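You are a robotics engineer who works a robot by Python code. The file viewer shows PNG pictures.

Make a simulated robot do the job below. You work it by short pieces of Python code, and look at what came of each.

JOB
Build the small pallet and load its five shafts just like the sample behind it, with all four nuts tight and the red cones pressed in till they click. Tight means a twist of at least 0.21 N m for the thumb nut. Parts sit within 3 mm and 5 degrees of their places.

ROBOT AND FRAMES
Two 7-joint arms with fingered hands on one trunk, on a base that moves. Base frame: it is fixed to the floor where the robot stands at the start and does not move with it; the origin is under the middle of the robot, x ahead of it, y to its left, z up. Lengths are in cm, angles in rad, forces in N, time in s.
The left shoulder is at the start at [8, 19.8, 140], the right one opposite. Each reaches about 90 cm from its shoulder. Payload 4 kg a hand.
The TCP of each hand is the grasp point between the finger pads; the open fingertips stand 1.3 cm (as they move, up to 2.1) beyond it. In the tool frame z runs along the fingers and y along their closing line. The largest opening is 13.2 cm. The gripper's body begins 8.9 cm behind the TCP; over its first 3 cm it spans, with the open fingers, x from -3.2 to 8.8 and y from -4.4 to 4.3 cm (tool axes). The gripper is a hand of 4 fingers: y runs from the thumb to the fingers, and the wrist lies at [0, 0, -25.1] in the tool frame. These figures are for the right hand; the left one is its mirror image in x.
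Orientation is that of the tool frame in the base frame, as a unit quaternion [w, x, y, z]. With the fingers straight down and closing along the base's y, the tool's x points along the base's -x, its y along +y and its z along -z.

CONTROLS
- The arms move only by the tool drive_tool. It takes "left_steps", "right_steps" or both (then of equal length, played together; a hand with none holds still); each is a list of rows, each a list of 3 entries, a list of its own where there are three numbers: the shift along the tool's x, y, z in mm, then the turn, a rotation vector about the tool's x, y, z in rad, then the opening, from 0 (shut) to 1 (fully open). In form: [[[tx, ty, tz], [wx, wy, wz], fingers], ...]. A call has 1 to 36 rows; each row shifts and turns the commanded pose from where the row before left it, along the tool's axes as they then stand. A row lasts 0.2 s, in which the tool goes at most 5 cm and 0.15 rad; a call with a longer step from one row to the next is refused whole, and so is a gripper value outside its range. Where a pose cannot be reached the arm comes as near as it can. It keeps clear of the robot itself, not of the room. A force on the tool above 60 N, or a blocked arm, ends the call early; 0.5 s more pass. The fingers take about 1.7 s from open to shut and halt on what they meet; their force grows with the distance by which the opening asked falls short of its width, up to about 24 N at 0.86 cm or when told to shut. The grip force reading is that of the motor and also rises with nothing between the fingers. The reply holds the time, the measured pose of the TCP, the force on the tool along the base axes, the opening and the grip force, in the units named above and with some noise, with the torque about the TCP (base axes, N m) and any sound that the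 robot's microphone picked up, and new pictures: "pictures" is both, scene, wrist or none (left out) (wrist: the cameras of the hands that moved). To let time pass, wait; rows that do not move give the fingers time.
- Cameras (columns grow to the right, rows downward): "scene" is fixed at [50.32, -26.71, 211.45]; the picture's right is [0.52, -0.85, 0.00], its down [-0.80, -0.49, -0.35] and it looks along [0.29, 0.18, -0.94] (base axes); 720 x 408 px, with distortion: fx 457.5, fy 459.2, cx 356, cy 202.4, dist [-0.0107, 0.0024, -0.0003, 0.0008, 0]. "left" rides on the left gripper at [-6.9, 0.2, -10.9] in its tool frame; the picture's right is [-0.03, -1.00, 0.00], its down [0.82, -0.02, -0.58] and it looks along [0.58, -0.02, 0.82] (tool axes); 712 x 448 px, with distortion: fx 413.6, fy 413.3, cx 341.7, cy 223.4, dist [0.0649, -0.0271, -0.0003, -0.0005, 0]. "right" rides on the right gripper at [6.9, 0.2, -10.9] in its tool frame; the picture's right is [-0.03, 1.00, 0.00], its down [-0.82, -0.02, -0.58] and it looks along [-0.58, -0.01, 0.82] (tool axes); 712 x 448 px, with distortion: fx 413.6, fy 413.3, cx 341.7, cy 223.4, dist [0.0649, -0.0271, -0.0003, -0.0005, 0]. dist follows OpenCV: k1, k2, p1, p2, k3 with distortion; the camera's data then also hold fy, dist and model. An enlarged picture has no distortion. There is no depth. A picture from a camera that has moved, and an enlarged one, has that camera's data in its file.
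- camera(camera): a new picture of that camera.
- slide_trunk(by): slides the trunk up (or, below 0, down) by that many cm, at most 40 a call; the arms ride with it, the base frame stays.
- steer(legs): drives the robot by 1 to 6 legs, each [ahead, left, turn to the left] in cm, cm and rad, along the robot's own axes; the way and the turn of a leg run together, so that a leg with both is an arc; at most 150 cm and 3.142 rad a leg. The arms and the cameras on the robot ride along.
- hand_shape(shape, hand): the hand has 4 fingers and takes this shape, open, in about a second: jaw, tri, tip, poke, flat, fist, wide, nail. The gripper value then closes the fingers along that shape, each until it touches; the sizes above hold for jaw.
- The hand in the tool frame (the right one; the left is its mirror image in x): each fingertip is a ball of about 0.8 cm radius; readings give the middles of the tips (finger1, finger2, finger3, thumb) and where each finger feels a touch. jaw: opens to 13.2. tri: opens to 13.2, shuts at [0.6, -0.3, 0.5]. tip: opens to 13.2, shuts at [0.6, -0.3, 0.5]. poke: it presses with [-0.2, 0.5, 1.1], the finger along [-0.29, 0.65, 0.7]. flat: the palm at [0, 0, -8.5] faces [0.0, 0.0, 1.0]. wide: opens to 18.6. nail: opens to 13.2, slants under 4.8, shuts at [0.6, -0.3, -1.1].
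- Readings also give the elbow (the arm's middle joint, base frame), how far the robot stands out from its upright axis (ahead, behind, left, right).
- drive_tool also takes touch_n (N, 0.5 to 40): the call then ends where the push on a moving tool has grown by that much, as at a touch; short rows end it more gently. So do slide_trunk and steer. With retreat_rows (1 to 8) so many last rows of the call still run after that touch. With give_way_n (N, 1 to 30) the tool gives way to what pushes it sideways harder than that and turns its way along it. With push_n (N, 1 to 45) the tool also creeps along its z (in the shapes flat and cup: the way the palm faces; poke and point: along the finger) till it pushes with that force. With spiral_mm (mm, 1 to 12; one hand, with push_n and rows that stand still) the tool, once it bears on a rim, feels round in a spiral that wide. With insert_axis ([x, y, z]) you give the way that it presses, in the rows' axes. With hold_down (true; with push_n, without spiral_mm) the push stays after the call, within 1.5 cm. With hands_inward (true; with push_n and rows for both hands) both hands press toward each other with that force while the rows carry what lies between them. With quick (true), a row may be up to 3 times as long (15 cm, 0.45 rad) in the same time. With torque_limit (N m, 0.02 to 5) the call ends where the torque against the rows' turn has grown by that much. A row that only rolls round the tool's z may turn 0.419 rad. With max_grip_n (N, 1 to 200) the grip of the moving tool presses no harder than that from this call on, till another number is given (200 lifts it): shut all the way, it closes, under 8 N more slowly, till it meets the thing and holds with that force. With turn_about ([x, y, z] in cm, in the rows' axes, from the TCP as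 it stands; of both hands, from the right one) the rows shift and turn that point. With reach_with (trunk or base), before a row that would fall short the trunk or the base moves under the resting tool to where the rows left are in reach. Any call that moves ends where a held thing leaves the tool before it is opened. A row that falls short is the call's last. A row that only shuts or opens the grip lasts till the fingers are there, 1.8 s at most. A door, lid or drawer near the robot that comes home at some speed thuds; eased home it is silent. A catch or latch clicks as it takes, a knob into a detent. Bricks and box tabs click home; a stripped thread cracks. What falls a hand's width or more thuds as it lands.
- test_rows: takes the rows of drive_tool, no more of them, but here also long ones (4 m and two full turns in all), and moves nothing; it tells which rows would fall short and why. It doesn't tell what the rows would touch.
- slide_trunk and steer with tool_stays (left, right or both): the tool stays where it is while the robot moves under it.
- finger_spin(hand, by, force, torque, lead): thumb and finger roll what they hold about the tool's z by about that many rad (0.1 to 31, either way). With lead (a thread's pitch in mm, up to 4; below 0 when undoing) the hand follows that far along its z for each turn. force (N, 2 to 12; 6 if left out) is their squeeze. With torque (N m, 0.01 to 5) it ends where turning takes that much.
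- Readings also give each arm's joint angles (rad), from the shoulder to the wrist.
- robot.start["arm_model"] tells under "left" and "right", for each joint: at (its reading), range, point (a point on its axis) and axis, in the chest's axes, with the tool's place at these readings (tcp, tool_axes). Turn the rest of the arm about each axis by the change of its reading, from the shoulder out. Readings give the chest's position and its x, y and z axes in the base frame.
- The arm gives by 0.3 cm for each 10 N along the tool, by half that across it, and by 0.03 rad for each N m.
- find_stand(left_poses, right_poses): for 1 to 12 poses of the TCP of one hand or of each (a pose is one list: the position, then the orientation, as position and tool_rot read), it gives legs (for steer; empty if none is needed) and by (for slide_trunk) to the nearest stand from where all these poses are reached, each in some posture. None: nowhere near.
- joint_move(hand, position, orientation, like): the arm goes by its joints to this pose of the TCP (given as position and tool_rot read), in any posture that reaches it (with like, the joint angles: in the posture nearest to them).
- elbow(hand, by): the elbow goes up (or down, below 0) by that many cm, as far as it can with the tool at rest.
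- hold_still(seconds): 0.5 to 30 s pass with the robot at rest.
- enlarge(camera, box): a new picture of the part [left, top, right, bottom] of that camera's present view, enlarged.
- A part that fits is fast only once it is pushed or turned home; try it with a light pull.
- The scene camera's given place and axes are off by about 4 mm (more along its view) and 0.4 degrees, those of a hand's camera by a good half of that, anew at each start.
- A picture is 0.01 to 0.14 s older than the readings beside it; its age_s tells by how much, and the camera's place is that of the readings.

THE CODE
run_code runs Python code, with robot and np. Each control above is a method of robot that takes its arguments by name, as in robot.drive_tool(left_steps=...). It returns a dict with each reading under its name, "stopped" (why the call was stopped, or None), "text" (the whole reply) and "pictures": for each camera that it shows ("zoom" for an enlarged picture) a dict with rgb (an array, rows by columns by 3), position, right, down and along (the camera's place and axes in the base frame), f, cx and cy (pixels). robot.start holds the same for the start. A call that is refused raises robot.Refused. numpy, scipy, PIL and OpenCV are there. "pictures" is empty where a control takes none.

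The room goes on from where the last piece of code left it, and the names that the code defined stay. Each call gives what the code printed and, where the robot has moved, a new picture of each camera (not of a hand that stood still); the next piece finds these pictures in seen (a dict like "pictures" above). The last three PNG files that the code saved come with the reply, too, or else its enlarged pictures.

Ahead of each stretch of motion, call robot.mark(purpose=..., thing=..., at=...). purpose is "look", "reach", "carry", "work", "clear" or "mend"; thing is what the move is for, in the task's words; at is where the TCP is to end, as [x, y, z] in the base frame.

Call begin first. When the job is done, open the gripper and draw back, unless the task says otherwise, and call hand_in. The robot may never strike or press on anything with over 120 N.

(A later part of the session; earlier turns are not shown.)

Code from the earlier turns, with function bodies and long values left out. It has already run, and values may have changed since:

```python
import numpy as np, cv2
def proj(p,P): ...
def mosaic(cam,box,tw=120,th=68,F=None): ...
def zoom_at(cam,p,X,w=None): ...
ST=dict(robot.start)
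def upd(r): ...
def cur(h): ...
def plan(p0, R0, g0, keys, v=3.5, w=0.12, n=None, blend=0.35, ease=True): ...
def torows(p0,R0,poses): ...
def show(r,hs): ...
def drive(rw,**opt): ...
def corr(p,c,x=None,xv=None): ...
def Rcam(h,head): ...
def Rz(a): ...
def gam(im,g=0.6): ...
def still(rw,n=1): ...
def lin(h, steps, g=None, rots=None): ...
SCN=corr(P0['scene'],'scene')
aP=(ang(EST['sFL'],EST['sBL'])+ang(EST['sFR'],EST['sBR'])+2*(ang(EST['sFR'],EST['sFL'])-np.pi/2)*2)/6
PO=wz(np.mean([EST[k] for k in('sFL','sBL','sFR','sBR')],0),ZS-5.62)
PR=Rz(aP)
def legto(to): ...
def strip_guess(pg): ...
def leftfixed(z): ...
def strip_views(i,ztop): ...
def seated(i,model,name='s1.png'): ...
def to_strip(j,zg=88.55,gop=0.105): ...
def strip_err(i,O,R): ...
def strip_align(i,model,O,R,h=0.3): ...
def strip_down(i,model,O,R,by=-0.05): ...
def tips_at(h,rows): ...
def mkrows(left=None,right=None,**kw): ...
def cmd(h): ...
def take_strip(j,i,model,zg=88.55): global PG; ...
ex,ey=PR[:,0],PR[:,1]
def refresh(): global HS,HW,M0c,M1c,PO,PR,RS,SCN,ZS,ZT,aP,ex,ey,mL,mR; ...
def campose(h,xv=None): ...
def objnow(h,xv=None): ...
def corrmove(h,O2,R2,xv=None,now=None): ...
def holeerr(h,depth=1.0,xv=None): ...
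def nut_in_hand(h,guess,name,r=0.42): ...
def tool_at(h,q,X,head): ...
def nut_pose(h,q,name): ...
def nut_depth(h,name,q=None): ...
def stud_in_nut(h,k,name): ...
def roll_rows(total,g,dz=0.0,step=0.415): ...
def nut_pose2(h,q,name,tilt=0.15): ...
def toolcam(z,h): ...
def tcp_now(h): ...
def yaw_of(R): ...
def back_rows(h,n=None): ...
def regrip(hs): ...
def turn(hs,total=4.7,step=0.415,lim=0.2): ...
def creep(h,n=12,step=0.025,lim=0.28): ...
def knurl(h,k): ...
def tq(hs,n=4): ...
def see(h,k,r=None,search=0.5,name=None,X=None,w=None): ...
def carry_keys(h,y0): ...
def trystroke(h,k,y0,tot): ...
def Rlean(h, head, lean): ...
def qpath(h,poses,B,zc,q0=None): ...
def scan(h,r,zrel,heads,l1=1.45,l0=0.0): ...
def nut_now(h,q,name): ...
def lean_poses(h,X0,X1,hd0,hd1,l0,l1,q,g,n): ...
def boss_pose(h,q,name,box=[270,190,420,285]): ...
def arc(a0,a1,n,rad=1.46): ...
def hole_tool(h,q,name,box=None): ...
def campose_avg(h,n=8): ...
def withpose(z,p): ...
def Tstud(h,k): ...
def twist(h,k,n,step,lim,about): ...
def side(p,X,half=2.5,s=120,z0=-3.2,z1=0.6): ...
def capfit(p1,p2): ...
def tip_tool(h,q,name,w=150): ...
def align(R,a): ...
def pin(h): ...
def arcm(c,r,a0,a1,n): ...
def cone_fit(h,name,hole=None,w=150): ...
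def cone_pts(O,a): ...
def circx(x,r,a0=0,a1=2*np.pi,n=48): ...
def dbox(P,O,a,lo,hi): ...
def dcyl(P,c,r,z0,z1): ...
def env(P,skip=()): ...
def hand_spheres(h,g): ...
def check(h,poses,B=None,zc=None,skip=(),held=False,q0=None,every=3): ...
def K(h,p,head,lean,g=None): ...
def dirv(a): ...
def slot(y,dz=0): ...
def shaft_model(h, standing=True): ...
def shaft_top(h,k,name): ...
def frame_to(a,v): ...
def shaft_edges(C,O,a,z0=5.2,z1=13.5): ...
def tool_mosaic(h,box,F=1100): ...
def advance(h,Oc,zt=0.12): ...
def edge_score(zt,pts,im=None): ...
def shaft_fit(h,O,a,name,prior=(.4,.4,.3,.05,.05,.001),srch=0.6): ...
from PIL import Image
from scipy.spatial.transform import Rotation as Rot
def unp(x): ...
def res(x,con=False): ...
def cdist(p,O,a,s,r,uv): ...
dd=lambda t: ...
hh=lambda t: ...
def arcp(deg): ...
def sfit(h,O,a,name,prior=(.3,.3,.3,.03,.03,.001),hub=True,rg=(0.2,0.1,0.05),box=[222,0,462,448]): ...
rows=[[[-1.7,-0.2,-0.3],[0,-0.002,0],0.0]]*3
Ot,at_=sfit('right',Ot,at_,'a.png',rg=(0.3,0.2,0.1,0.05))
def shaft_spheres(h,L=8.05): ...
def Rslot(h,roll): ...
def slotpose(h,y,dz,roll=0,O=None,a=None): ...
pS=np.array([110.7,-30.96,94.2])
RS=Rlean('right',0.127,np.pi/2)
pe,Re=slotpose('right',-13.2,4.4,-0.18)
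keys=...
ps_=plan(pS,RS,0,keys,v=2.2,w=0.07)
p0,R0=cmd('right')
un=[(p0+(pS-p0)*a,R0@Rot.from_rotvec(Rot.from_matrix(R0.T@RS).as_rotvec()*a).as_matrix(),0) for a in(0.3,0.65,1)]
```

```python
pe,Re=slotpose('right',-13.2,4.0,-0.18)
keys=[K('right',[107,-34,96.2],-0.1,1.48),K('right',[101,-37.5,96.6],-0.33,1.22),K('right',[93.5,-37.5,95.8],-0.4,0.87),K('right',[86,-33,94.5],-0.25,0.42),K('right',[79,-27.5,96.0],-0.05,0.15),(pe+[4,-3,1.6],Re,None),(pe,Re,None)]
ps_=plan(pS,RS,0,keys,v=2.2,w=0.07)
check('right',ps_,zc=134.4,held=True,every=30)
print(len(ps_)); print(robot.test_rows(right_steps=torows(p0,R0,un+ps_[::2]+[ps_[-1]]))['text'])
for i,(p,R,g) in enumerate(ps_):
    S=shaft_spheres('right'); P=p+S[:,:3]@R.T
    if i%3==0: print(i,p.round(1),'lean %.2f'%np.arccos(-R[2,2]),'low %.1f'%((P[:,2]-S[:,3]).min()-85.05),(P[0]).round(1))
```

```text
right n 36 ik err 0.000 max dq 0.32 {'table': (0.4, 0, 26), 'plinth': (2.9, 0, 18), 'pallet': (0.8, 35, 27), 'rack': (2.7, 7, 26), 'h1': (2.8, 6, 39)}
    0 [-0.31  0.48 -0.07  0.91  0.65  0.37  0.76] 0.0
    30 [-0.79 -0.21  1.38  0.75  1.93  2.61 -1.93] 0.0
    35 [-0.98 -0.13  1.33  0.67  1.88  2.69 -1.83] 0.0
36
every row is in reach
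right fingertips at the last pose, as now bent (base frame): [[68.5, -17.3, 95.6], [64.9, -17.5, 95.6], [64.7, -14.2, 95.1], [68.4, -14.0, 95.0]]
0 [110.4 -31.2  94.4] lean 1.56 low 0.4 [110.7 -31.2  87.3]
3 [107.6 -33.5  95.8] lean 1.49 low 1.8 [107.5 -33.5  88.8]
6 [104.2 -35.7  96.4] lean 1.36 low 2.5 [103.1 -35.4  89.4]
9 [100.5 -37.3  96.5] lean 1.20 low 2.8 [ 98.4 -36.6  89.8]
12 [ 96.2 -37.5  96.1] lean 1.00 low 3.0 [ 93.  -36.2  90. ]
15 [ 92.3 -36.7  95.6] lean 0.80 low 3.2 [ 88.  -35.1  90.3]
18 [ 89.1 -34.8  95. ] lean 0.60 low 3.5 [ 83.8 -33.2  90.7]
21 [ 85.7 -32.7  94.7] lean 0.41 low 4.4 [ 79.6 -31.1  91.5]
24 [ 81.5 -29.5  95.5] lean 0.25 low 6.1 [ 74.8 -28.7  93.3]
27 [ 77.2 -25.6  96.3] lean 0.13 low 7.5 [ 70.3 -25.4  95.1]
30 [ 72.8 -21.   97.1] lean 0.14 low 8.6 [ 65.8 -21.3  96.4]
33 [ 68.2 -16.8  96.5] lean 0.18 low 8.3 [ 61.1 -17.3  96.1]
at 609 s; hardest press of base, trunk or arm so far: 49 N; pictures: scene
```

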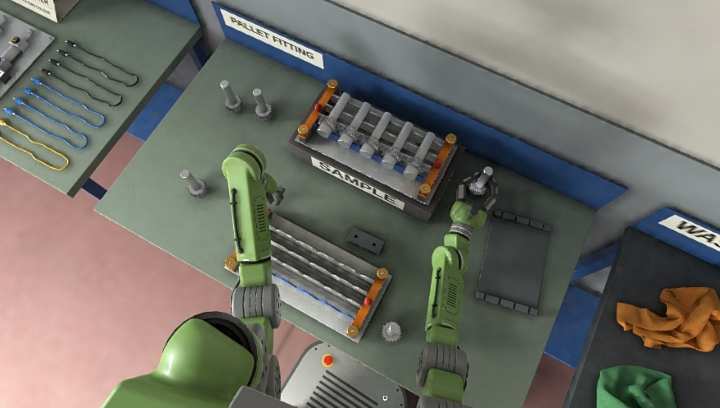

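```python
robot.mark(purpose='carry',thing='shaft',at=[float(x) for x in slotpose('right',-13.2,0,-0.18)[0]])
p0,R0=cmd('right'); pS=np.array([110.65,-30.98,94.4])
un=[(p0+(pS-p0)*a,R0@Rot.from_rotvec(Rot.from_matrix(R0.T@RS).as_rotvec()*min(1,a*1.2)).as_matrix(),0) for a in(0.12,0.3,0.52,0.76,1)]
ps_=plan(pS,RS,0,keys[:4],v=2.2,w=0.07)
r=drive(still({'right_steps':torows(p0,R0,un+ps_)},2)); print(ST['right_fingertips'])
Ot,at_=sfit('right',np.array([-8.08,0.1,0.4]),np.array([1.,0,0]),'a.png',rg=(0.3,0.2,0.1,0.05))
```

```text
stopped: None | t 615.8
  right [ 86.03 -33.14  94.4 ] yaw -0.2494 z [ 0.3968 -0.1051 -0.9119] F [0.4, -0.1, -8.3] T [-0.06, -0.23, 0.0] gap 1.85 grip 20.0 q [-0.478, -0.276, 1.058, 1.201, 2.178, 2.033, -1.585]
  > left_mean force: [-0.25, 0.06, -0.05]
  > right_mean force: [-0.08, 0.14, -8.74]
  > right_touch: [[1.81, 1.36, 0.47], [-1.79, 1.32, 0.51], [-1.85, -1.13, 0.56], [1.9, -1.11, 0.5]]
  > right joints allow a turn about the tool's z of: [4.712, -1.571]
  > hardest press of base, trunk or arm so far: 49 N
  > stops so far: 1
[[1.73, 1.75, 0.5], [-1.82, 1.66, 0.41], [-1.72, -1.58, 0.5], [1.93, -1.6, 0.54]]
right hub end [-8.04  0.03  0.91] axis [ 0.9987  0.0049 -0.0502] | at near pair [0.06 0.59] at far pair [0.08 0.41]
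at 616 s; hardest press of base, trunk or arm so far: 49 N; pictures: scene, right, a.png
```

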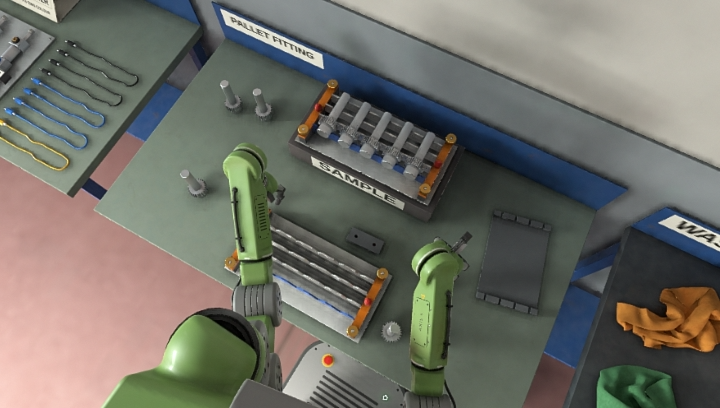

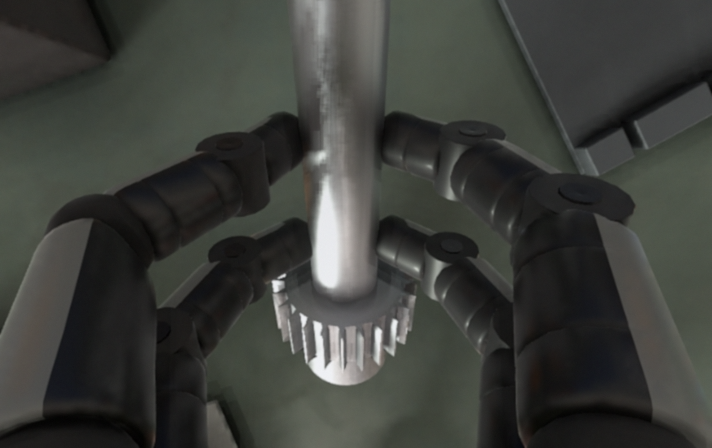

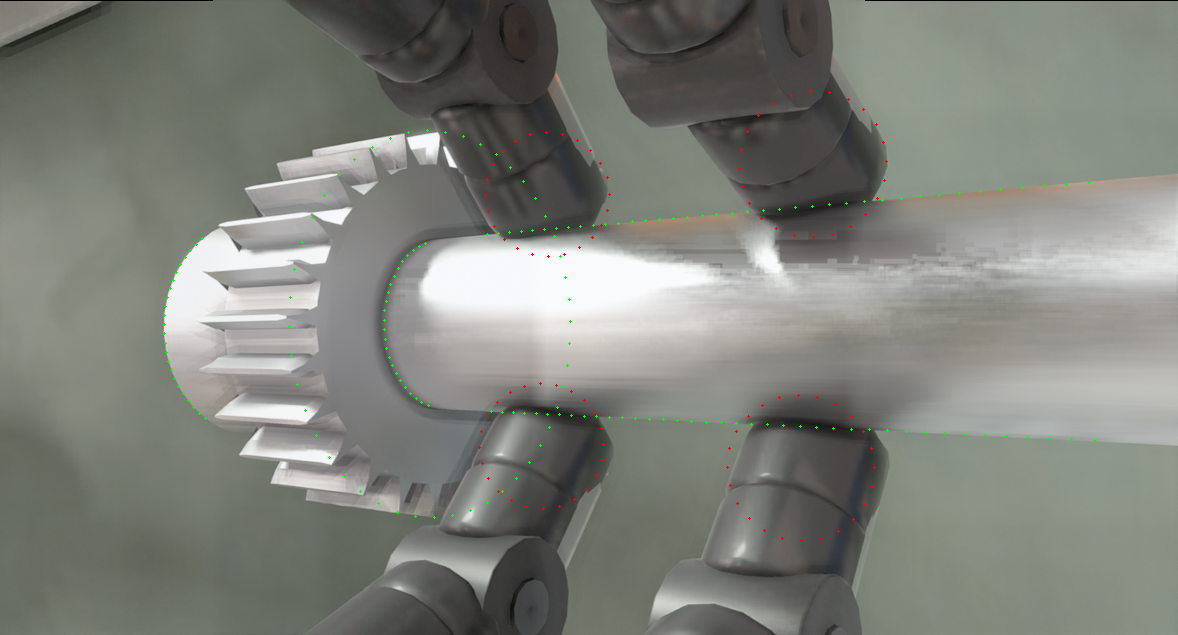

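```python
r=upd(robot.hold_still(seconds=1.0)); show(r,['right'])
Ot,at_=sfit('right',Ot,at_,'a.png',rg=(0.3,0.2,0.1,0.05))
```

```text
stopped: None | t 616.8
  right [ 86.04 -33.14  94.37] yaw -0.2489 z [ 0.3947 -0.1068 -0.9126] F [0.1, 0.3, -8.3] T [-0.07, -0.22, 0.01] gap 1.85 grip 19.6 q [-0.478, -0.276, 1.056, 1.201, 2.176, 2.035, -1.585]
  > left_mean force: [-0.16, 0.05, 0.11]
  > right_mean force: [0.1, -0.25, -8.49]
  > right_touch: [[1.86, 1.2, 0.41], [-1.79, 1.26, 0.45], [-1.83, -1.1, 0.49], [1.9, -1.09, 0.55]]
  > hardest press of base, trunk or arm so far: 49 N
  > stops so far: 1
right hub end [-8.04  0.03  0.9 ] axis [ 0.9988  0.0052 -0.0496] | at near pair [0.06 0.59] at far pair [0.08 0.41]
at 617 s; hardest press of base, trunk or arm so far: 49 N; pictures: scene, a.png
```

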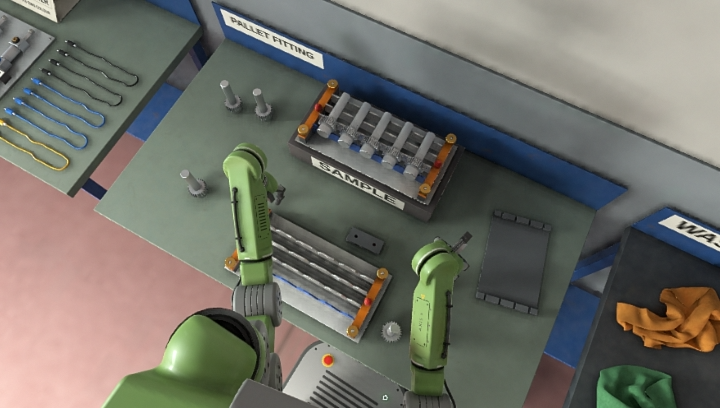

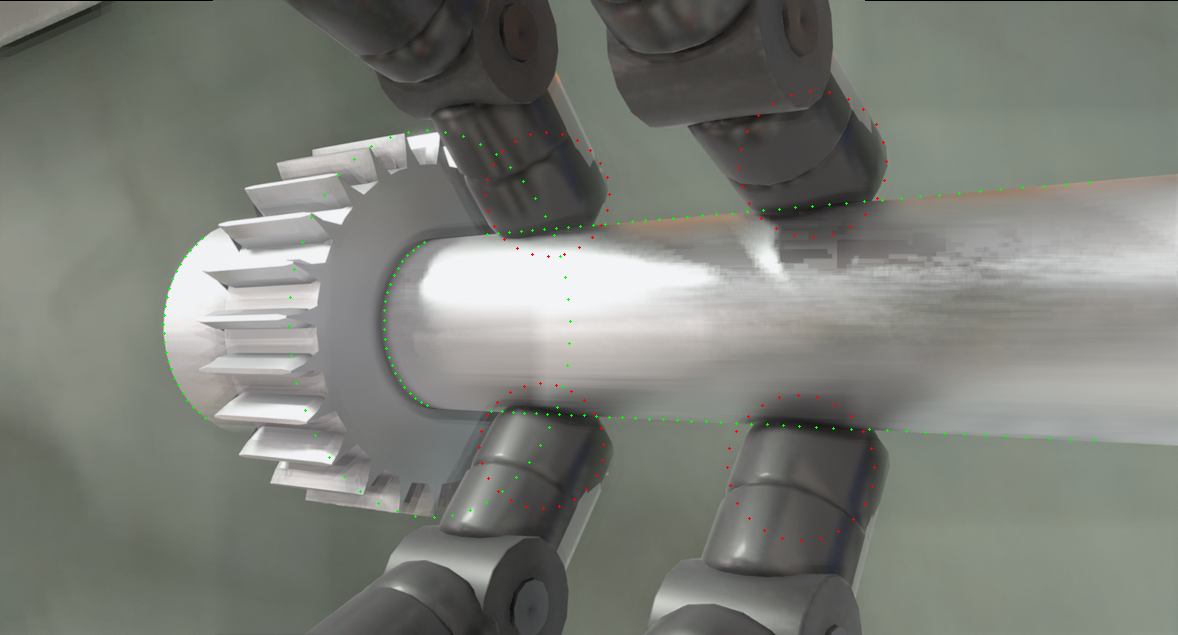

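```python
r=drive({'right_steps':[[[0,0,0],[0,0,0],0.0]]*3},max_grip_n=22)
Ot,at_=sfit('right',Ot,at_,'a.png',rg=(0.2,0.1,0.05))
pe,Re=slotpose('right',-13.2,3.6,-0.18,O=Ot,a=at_)
p0,R0=cmd('right')
ks=[K('right',[79,-27.5,96.4],-0.05,0.12),(pe+[4,-3,2.2],Re,None),(pe,Re,None)]
ps_=plan(p0,R0,0,ks,v=2.0,w=0.06); check('right',ps_,held=True,every=30); print(pe)
print(robot.test_rows(right_steps=torows(p0,R0,ps_))['text'])
```

```text
stopped: None | t 617.4
  right [ 86.03 -33.14  94.37] yaw -0.2516 z [ 0.3984 -0.1057 -0.9111] F [0.7, 0.8, -7.9] T [-0.06, -0.23, 0.01] gap 1.85 grip 21.9 q [-0.478, -0.276, 1.056, 1.201, 2.176, 2.035, -1.585]
  > left_mean force: [0.11, -0.34, -0.11]
  > right_mean force: [0.01, -0.01, -8.6]
  > right_touch: [[1.83, 1.34, 0.54], [-1.81, 1.25, 0.46], [-1.82, -1.1, 0.57], [1.92, -1.11, 0.52]]
  > right joints allow a turn about the tool's z of: [4.712, -1.571]
  > hardest press of base, trunk or arm so far: 49 N
  > stops so far: 1
right hub end [-8.05  0.04  0.89] axis [ 0.9988  0.003  -0.0485] | at near pair [0.06 0.59] at far pair [0.07 0.42]
right n 17 ik err 0.000 max dq 0.08 {'table': (4.2, 0, 34), 'pallet': (0.7, 16, 27)}
    0 [-0.48 -0.28  1.06  1.19  2.19  2.05 -1.61] 0.0
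    16 [-0.95 -0.09  1.31  0.63  1.88  2.74 -1.88] 0.0
[ 66.57770778 -15.55385164  95.54800931]
every row is in reach
right fingertips at the last pose, as now bent (base frame): [[68.4, -17.2, 95.3], [64.8, -17.4, 95.5], [64.6, -14.2, 94.9], [68.3, -14.1, 94.7]]
at 617 s; hardest press of base, trunk or arm so far: 49 N; pictures: scene, a.png
```

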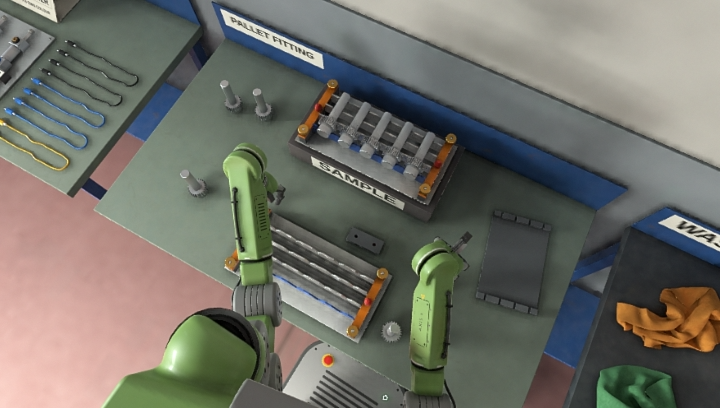

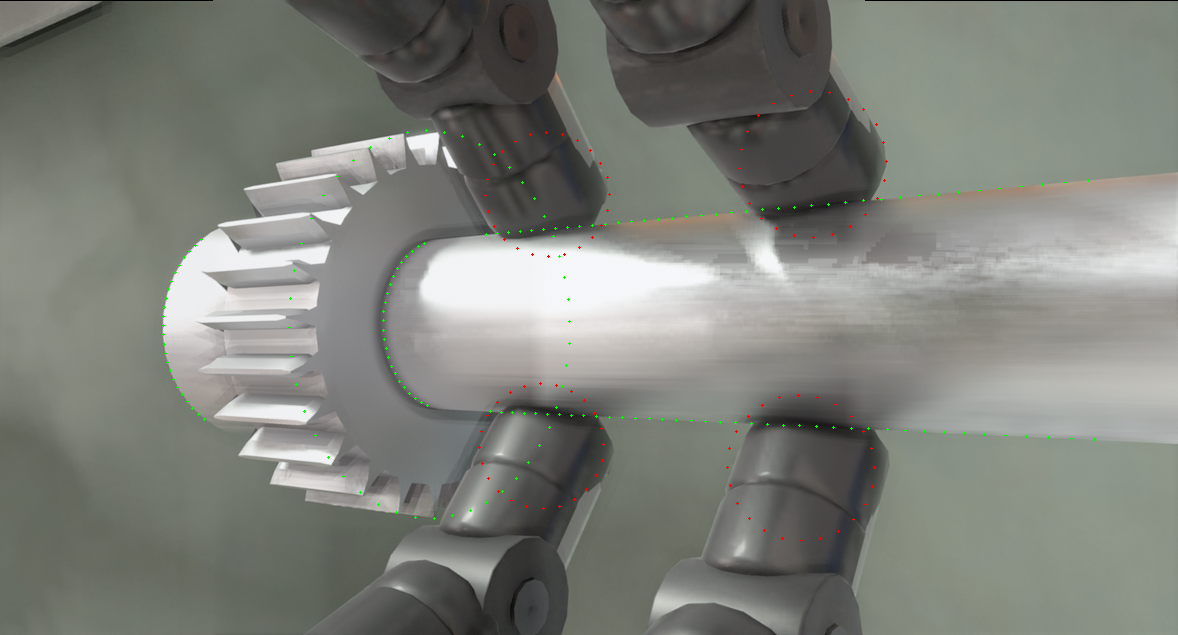

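```python
O_un=np.array([-8.05,0.07,0.42])
pe,Re=slotpose('right',-13.2,3.9,-0.18,O=O_un)
ks=[K('right',[79,-27.5,96.6],-0.05,0.14),(pe+[4,-3,2.2],Re,None),(pe,Re,None)]
r=drive(still(mkrows(right=ks,v=2.0,w=0.06),2)); print(ST['right_fingertips'])
Ot,at_=sfit('right',Ot,at_,'a.png',rg=(0.3,0.2,0.1,0.05))
pT,RT=cur('right'); print('hub end in pallet',(PR.T@(pT+RT@Ot-PO)).round(2),(PR.T@RT@at_).round(4))
```

```text
stopped: None | t 621.5
  right [ 66.63 -15.53  96.1 ] yaw 0.0623 z [ 0.0116 -0.1791 -0.9838] F [0.6, -0.4, -9.0] T [0.03, -0.3, -0.02] gap 1.85 grip 21.5 q [-0.976, -0.133, 1.381, 0.593, 1.941, 2.62, -1.773]
  > left_mean force: [-0.19, -0.12, 0.01]
  > right_mean force: [-0.4, 0.45, -8.9]
  > right_touch: [[1.73, 1.34, 0.55], [-1.81, 1.3, 0.56], [-1.81, -1.12, 0.49], [1.88, -1.02, 0.46]]
  > right joints allow a turn about the tool's z of: [4.887, -1.396]
  > hardest press of base, trunk or arm so far: 49 N
  > stops so far: 1
[[1.73, 1.75, 0.5], [-1.82, 1.66, 0.41], [-1.72, -1.58, 0.5], [1.93, -1.6, 0.54]]
right hub end [-8.05  0.    1.04] axis [ 0.9979  0.0077 -0.0643] | at near pair [0.05 0.64] at far pair [0.08 0.41]
hub end in pallet [ -6.91 -13.22   8.83] [0.9979 0.0054 0.065 ]
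at 621 s; hardest press of base, trunk or arm so far: 49 N; pictures: scene, right, a.png
```

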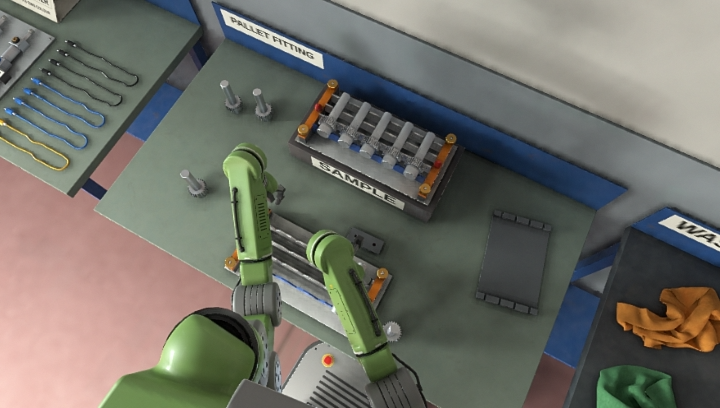

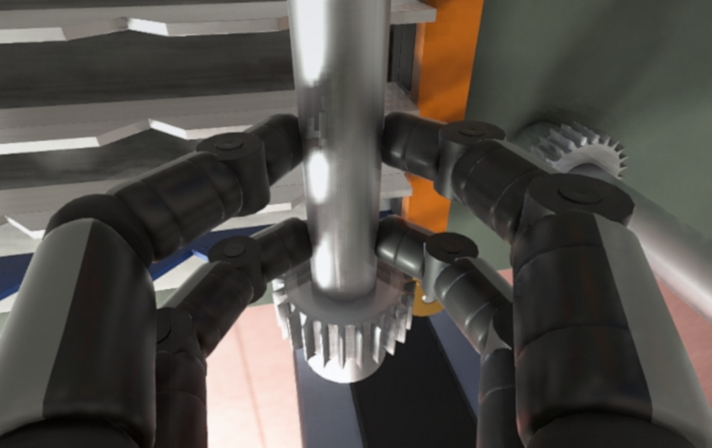

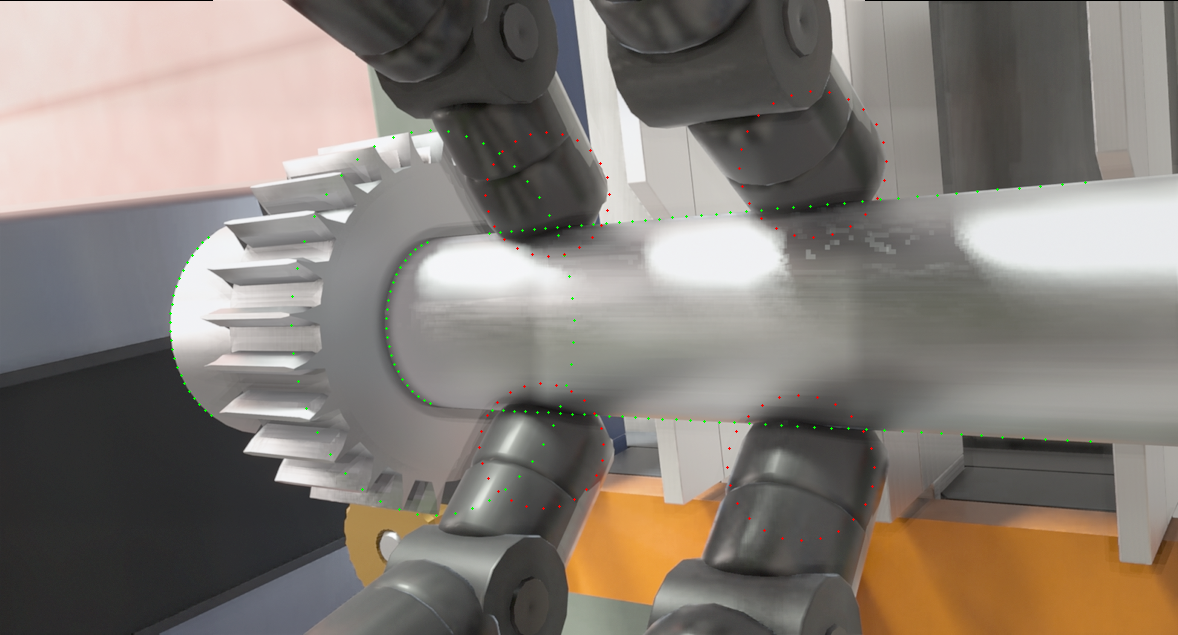

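```python
zc_=corr(mosaic('right',[0,0,480,240],tw=200,th=126,F=1100),'right')
im=gam(zc_['rgb'],0.8).copy()
def dots(im,p,P,c=(0,255,0),r=1):
    for u_,v_ in proj(p,P): cv2.circle(im,(int(round(u_)),int(round(v_))),r,c,-1)
for x in(-1.8,1.8,5.4):
    for dx in(-0.15,0.15):
        dots(im,zc_,PO+np.array([[x+dx,y,5.05] for y in np.arange(-17,0,0.4)])@PR.T)
        dots(im,zc_,PO+np.array([[x+dx,y,z] for y in(-6.6,-13.2,0) for z in np.arange(3.5,4.2,0.1)])@PR.T,(255,0,0))
Image.fromarray(im).save('a.png'); print(im.shape)
```

```text
(631, 1254, 3)
at 621 s; hardest press of base, trunk or arm so far: 49 N; pictures: a.png
```

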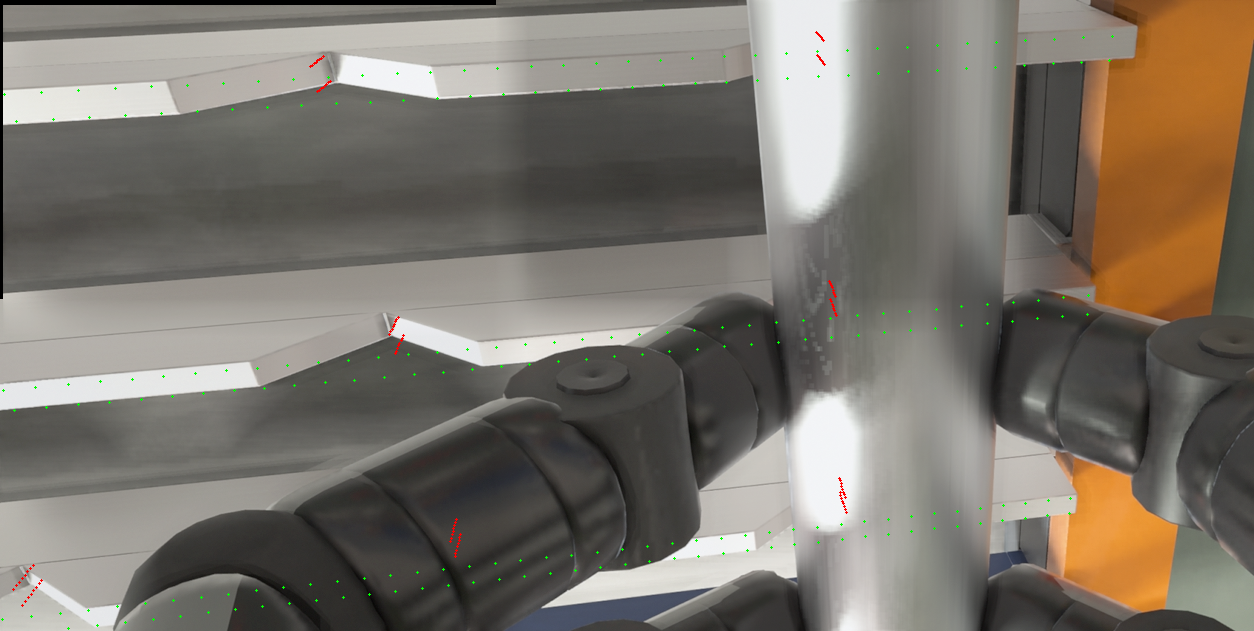

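```python
robot.mark(purpose='carry',thing='shaft',at=[66.63,-15.53,91.85])
r=drive(still(lin('right',[[0,0,-d] for d in(0.4,0.8,0.9,0.8,0.5,0.3,0.2,0.15,0.15,0.12,0.1,0.08)]),2),touch_n=12); print(ST['right_fingertips'])
Ot,at_=sfit('right',O_un+[0,0,0.1],np.array([1.,0,-0.01]),'a.png',rg=(0.4,0.2,0.1,0.05))
pT,RT=cur('right'); print('hub end in pallet',(PR.T@(pT+RT@Ot-PO)).round(2),(PR.T@RT@at_).round(4))
```

```text
stopped: stopped in row 12 (right hand): the force on the tool changed by as much as was asked; the commanded pose now lies on the row's line, as far along as the tool got | t 624.7
  right [ 66.58 -15.51  92.04] yaw 0.0567 z [-0.0067 -0.1816 -0.9834] F [0.3, 1.0, -3.4] T [-0.02, 0.02, -0.01] gap 1.72 grip 21.7 q [-0.969, -0.105, 1.22, 0.67, 2.04, 2.517, -1.682]
  > right_touch: [[1.76, 1.31, 0.53], [-1.84, 1.28, 0.42], [-1.82, -1.04, 0.45], [1.87, -1.08, 0.35]]
  > right joints allow a turn about the tool's z of: [4.887, -1.571]
  > hardest press of base, trunk or arm so far: 49 N
  > stops so far: 1
  > stopped in row 12 (right hand): the force on the tool changed by as much as was asked; the commanded pose now lies on the row's line, as far along as the tool got
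[[1.79, 1.61, 0.54], [-1.8, 1.51, 0.42], [-1.83, -1.43, 0.46], [1.93, -1.37, 0.36]]
right hub end [-8.05 -0.02  0.8 ] axis [ 0.9994  0.0102 -0.0333] | at near pair [0.04 0.59] at far pair [0.08 0.47]
hub end in pallet [ -6.98 -13.09   5.14] [ 0.9998 -0.0082  0.0174]
at 625 s; hardest press of base, trunk or arm so far: 49 N; pictures: scene, right, a.png
```

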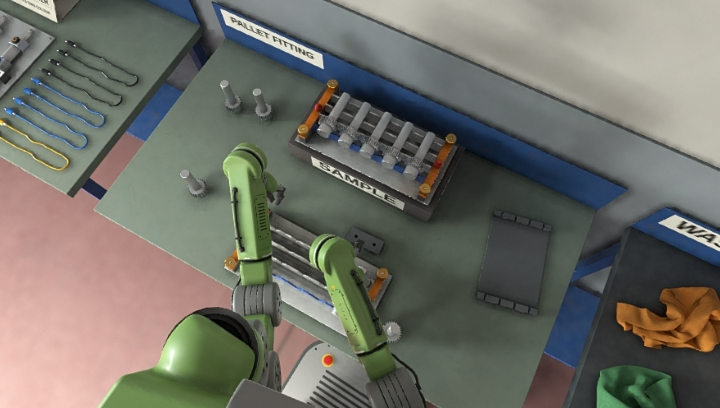

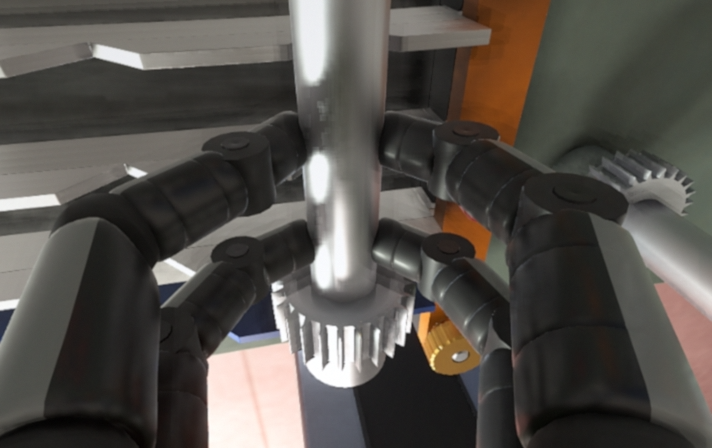

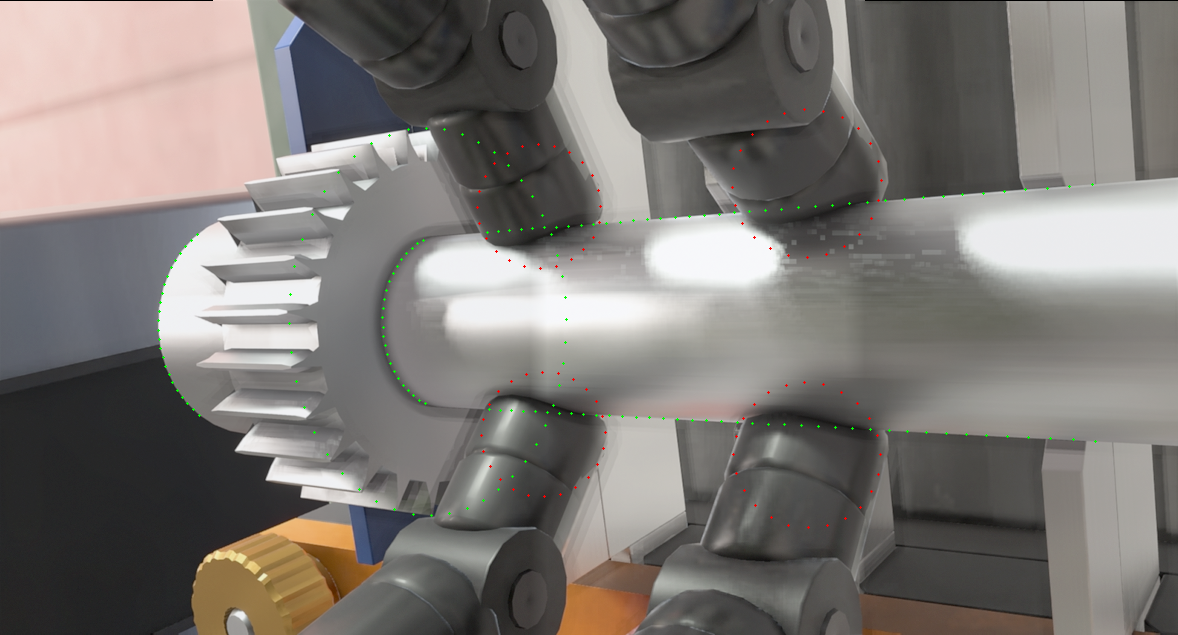

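```python
robot.mark(purpose='clear',thing='shaft',at=[66.6,-14.7,96.8])
rows=[[[0,0,1.2],[0,0,0],0.0],[[0,0,0],[0,0,0],0.25],[[0,0,0],[0,0,0],0.25]]+[[[0,0,-d],[0,0,0],0.25] for d in(4,9,12,12,8,4)]
r=drive({'right_steps':rows}); print(ST['right_fingertips'])
pT,RT=cur('right'); Og=RT.T@(PO+PR@np.array([-7,-13.2,5.22])-pT)
Ot,at_=sfit('right',Og,RT.T@ex,'a.png',rg=(0.3,0.2,0.1,0.05))
print('hub end in pallet',(PR.T@(pT+RT@Ot-PO)).round(2),(PR.T@RT@at_).round(4))
```

```text
stopped: None | t 627.8
  right [ 66.45 -14.68  96.63] yaw 0.0605 z [ 0.0134 -0.181  -0.9834] F [0.3, -0.1, 0.9] T [0.01, 0.0, 0.02] gap 3.38 grip 0.0 q [-0.991, -0.096, 1.374, 0.569, 1.929, 2.634, -1.765]
  > right joints allow a turn about the tool's z of: [4.887, -1.396]
  > hardest press of base, trunk or arm so far: 49 N
  > stops so far: 1
[[1.76, 2.5, 0.57], [-1.75, 2.36, 0.51], [-1.78, -2.56, 0.63], [1.78, -2.4, 0.51]]
right hub end [-8.08  0.02  5.49] axis [ 0.9997  0.0135 -0.0207] | at near pair [0.11 5.36] at far pair [0.16 5.29]
hub end in pallet [ -7.06 -13.18   4.97] [ 0.9996 -0.0099  0.0253]
at 628 s; hardest press of base, trunk or arm so far: 49 N; pictures: scene, right, a.png
```

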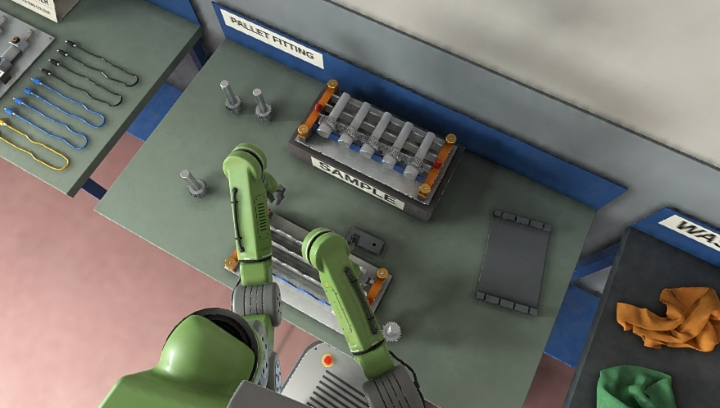

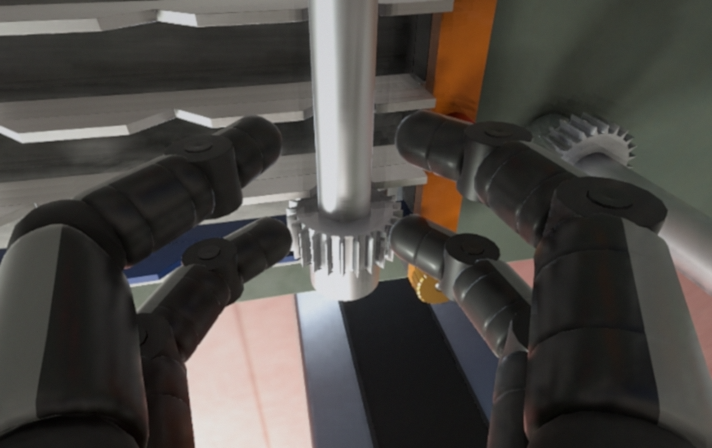

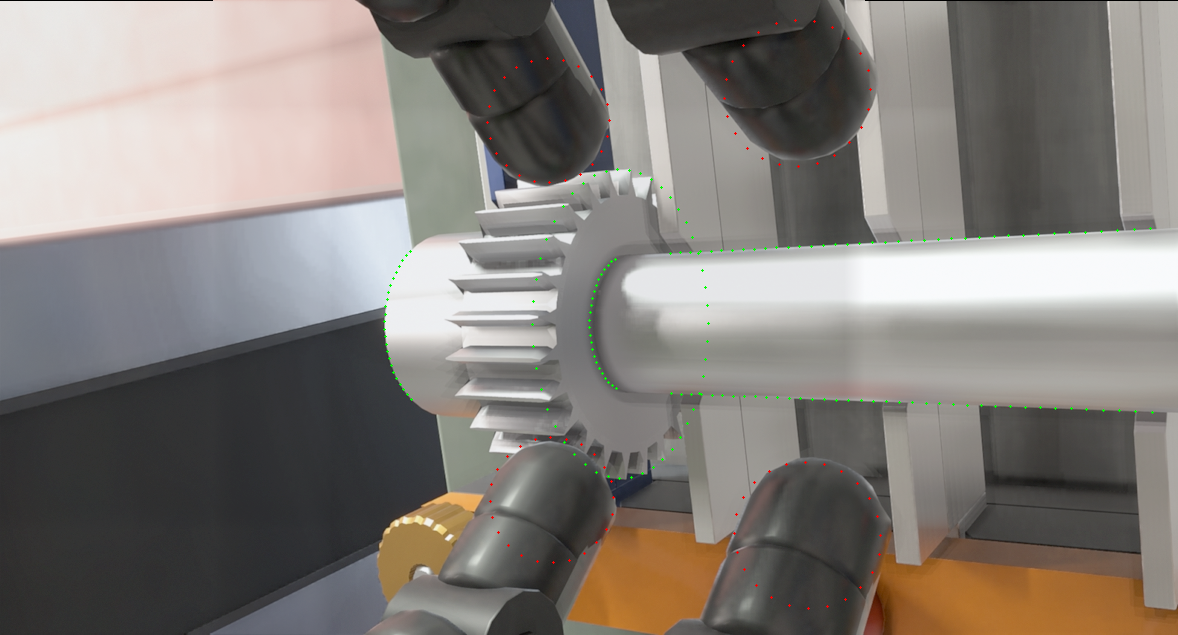

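```python
LOADED=[-13.2]
def emu(h,poses,B,zc=None,step=2):
    # test_rows as if the base stood at B and the chest at zc
    b=np.array(ST['robot x, y, heading']); dz=0 if zc is None else ST['chest position'][2]-zc
    D=Rz(b[2]-B[2]); ps=[(D@(np.array(p)-[B[0],B[1],0])+[b[0],b[1],dz],D@R,g) for p,R,g in poses]
    n=len(ps); idx=sorted(set(np.linspace(0,n-1,min(36,n)).round().astype(int))); p0,R0=cmd(h)
    t=robot.test_rows(**{h+'_steps':torows(p0,R0,[ps[i] for i in idx])})['text']
    print('   test:',[l[:400] for l in t.split('\n') if 'fingertips' not in l], 'rows->',idx if 'every row' not in t else '')
def ride(h,B,zc=None):
    b=np.array(ST['robot x, y, heading']); p,R=cmd(h); D=Rz(B[2]-b[2]); dz=0 if zc is None else zc-ST['chest position'][2]
    return D@(p-[b[0],b[1],0])+[B[0],B[1],dz],D@R
X1=np.array([62.77,-30.01,85.05])
def gpose(h,X,head,back=0,L=8.1,up=0): R=Rlean(h,head,np.pi/2); return X+[0,0,L+up]-R[:,2]*(0.5+back),R
for B,hd in(((14,-22,0),0.22),((12,-20,0),0.2),((16,-20,0),0.1)):
    print('==',B,hd)
    p0,R0=ride('right',B); pg,Rg=gpose('right',X1,hd); pb,_=gpose('right',X1,hd,3.5)
    k1=[K('right',[50,-20,97.5],-0.1,0.45,0.3),K('right',[53.5,-31,96],-0.25,1.05,0.34),K('right',pb+[-1.5,-0.5,0.4],hd-0.15,1.48,0.34),(pb,Rg,0.34)]
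    a1=plan(p0,R0,0.25,k1,v=3,w=0.11); q=check('right',a1,B=B,every=4)
    a2=plan(pb,Rg,0.34,[(pg,Rg,0.24)],v=1); q=check('right',a2,B=B,q0=q,skip=('h1',),every=40)
    pe,Re=slotpose('right',-6.6,3.9,0,O=O_un)
    k2=[(pg+[0,0,1.2],Rg,None),K('right',[65,-32,96],hd-0.3,1.35),K('right',[68,-32,96.5],-0.2,0.85),K('right',[68,-26,98.8],-0.05,0.3),(pe+[0.5,-5.5,3.4],Re,None),(pe,Re,None)]
    a3=plan(pg,Rg,0,k2,v=2.2,w=0.08); check('right',a3,B=B,q0=q,skip=('h1',),held=True,every=5)
    emu('right',a1+a2+a3,B); print(len(a1),len(a2),len(a3))
```

```text
== (14, -22, 0) 0.22
right n 19 ik err 0.001 max dq 0.33 {'pallet': (2.6, 18, 16), 'h1': (1.8, 18, 15)}
    0 [-0.98 -0.17  1.41  0.63  1.93  2.62 -1.75] 0.0
    4 [-0.94 -0.75  1.39  1.36  1.97  2.26 -1.48] 0.0
    8 [-0.99 -0.96  1.1   1.71  1.83  1.83 -1.06] 0.0
    12 [-0.97 -0.99  0.8   1.75  1.61  1.35 -0.54] 0.0
    16 [-0.59 -0.81  0.41  1.7   1.04  0.58  0.31] 0.0
    18 [-0.41 -0.68  0.22  1.75  0.52  0.39  0.88] 0.001
right n 6 ik err 0.001 max dq 0.02 {'table': (4.8, 5, 20), 'pallet': (2.0, 5, 18)}
    0 [-0.41 -0.67  0.22  1.75  0.52  0.39  0.89] 0.0
    5 [-0.37 -0.59  0.22  1.7   0.5   0.33  0.92] 0.0
right n 29 ik err 0.001 max dq 0.38 {'table': (-0.1, 0, 26), 'pallet': (0.7, 28, 27), 'slot-13': (0.3, 26, 27)}
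    0 [-0.37 -0.61  0.24  1.72  0.54  0.31  0.89] 0.001
    5 [-0.57 -0.9   0.97  1.4   1.6   0.74 -0.31] 0.0
    10 [-0.49 -0.93  1.39  1.2   2.16  1.08 -0.99] 0.0
    15 [-0.43 -0.7   1.63  0.89  2.36  1.56 -1.47] 0.0
    20 [-0.44 -0.21  1.59  0.46  2.37  2.   -1.79] 0.0
    25 [-0.58  0.33  1.22  0.17  2.4   2.14 -1.79] 0.0
    28 [-0.64  0.44  1.04  0.19  2.45  2.05 -1.68] 0.001
   test: ['every row is in reach'] rows-> 
19 6 29
== (12, -20, 0) 0.2
right n 19 ik err 0.001 max dq 0.48 {'pallet': (2.5, 18, 16), 'h1': (1.8, 18, 15)}
    0 [-0.98 -0.17  1.41  0.63  1.93  2.62 -1.76] 0.0
    4 [-0.87 -0.73  1.4   1.32  2.    2.26 -1.55] 0.0
    8 [-0.87 -0.95  1.09  1.73  1.94  1.76 -1.14] 0.0
    12 [-0.81 -0.97  0.77  1.79  1.72  1.21 -0.6 ] 0.0
    16 [-0.43 -0.71  0.29  1.77  1.    0.42  0.4 ] 0.001
    18 [-0.27 -0.55  0.03  1.84  0.22  0.3   1.21] 0.0
right n 6 ik err 0.001 max dq 0.02 {'table': (4.8, 5, 20), 'pallet': (1.9, 5, 18)}
    0 [-0.27 -0.55  0.04  1.84  0.22  0.29  1.22] 0.0
    5 [-0.26 -0.46  0.05  1.78  0.22  0.25  1.24] 0.0
right n 29 ik err 0.001 max dq 0.53 {'table': (-0.1, 0, 26), 'pallet': (0.7, 28, 27), 'slot-13': (0.3, 26, 27)}
    0 [-0.26 -0.48  0.06  1.8   0.24  0.22  1.22] 0.001
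    5 [-0.46 -0.9   1.04  1.31  1.62  0.63 -0.29] 0.0
    10 [-0.4  -0.96  1.53  1.04  2.23  0.97 -1.  ] 0.0
    15 [-0.35 -0.65  1.64  0.81  2.42  1.52 -1.52] 0.0
    20 [-0.38 -0.15  1.57  0.4   2.4   1.97 -1.83] 0.0
    25 [-0.53  0.38  1.19  0.13  2.42  2.11 -1.83] 0.0
    28 [-0.59  0.47  1.02  0.16  2.47  2.02 -1.72] 0.001
   test: ['every row is in reach'] rows-> 
19 6 29
== (16, -20, 0) 0.1
right n 19 ik err 0.001 max dq 0.22 {'pallet': (1.7, 18, 17), 'h1': (1.8, 18, 15)}
    0 [-0.99 -0.18  1.41  0.63  1.93  2.62 -1.76] 0.0
    4 [-0.96 -0.82  1.42  1.4   1.96  2.29 -1.49] 0.0
    8 [-1.02 -1.04  1.1   1.8   1.85  1.86 -1.07] 0.0
    12 [-1.04 -1.05  0.8   1.8   1.56  1.49 -0.55] 0.0
    16 [-0.79 -0.88  0.51  1.65  1.11  0.93  0.12] 0.0
    18 [-0.61 -0.83  0.42  1.65  0.86  0.7   0.43] 0.001
right n 6 ik err 0.001 max dq 0.04 {'table': (4.9, 5, 20), 'pallet': (1.3, 3, 18)}
    0 [-0.6  -0.82  0.42  1.64  0.86  0.69  0.44] 0.0
    5 [-0.5  -0.74  0.42  1.6   0.83  0.56  0.51] 0.0
right n 29 ik err 0.001 max dq 0.23 {'table': (-0.1, 0, 26), 'pallet': (0.7, 28, 27), 'slot-13': (0.3, 26, 27)}
    0 [-0.5  -0.76  0.44  1.62  0.86  0.55  0.48] 0.0
    5 [-0.64 -0.86  0.84  1.51  1.53  0.97 -0.35] 0.0
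    10 [-0.48 -0.91  1.2   1.43  2.15  1.16 -1.05] 0.0
    15 [-0.4  -0.74  1.47  1.16  2.35  1.66 -1.57] 0.0
    20 [-0.42 -0.34  1.57  0.67  2.32  2.1  -1.87] 0.0
    25 [-0.57  0.16  1.3   0.33  2.33  2.25 -1.88] 0.0
    28 [-0.63  0.26  1.14  0.34  2.38  2.17 -1.76] 0.001
   test: ['every row is in reach'] rows-> 
19 6 29
at 628 s; hardest press of base, trunk or arm so far: 49 N; pictures: scene
```

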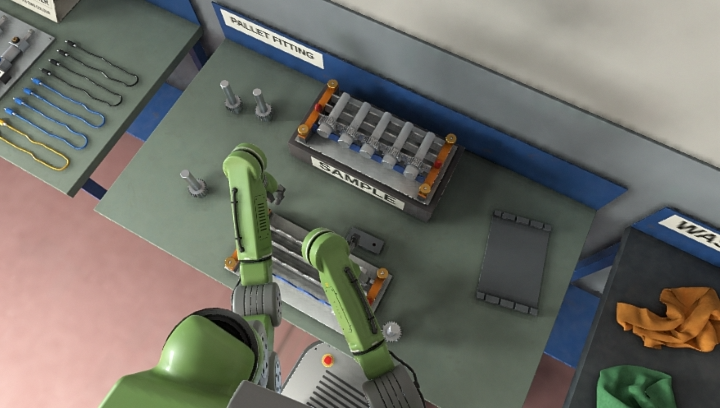

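```python
robot.mark(purpose='reach',thing='shaft',at=[62.3,-30.1,93.15])
r=upd(robot.steer(legs=[legto([16,-20,0])])); show(r,['right','left']); print(ST['robot x, y, heading'],ST['chest position'])
zs=corr(zoom_at('scene',SCN,PO+PR@np.array([0,-13.2,5.2]),90),'scene'); Image.fromarray(gam(zs['rgb'],0.8)).save('a.png')
X=see('scene','h1',name='b.png')
```

```text
stopped: None | t 629.9
  right [49.18 -5.95 96.75] yaw 0.0523 z [ 0.0107 -0.1809 -0.9834] F [0.2, 0.3, 0.1] T [-0.02, 0.0, 0.03] gap 3.38 grip 0.0 q [-0.99, -0.094, 1.377, 0.564, 1.929, 2.637, -1.77]
  left [55.9  24.1  94.87] yaw -1.6896 z [ 0.  0. -1.] F [-1.4, 0.0, 0.3] T [-0.02, -0.03, 0.02] gap 2.85 grip 0.1 q [0.646, -0.218, 1.073, 1.166, 1.967, 2.724, -1.941]
  > hardest press of base, trunk or arm so far: 49 N
  > stops so far: 1
[15.45, -20.36, 0.002] [15.69, -20.11, 134.69]
scene h1 [ 62.76 -30.01  99.07] [-0.01 -0.    0.  ] 1.194
at 630 s; hardest press of base, trunk or arm so far: 49 N; pictures: scene, right, left, a.png, b.png
```

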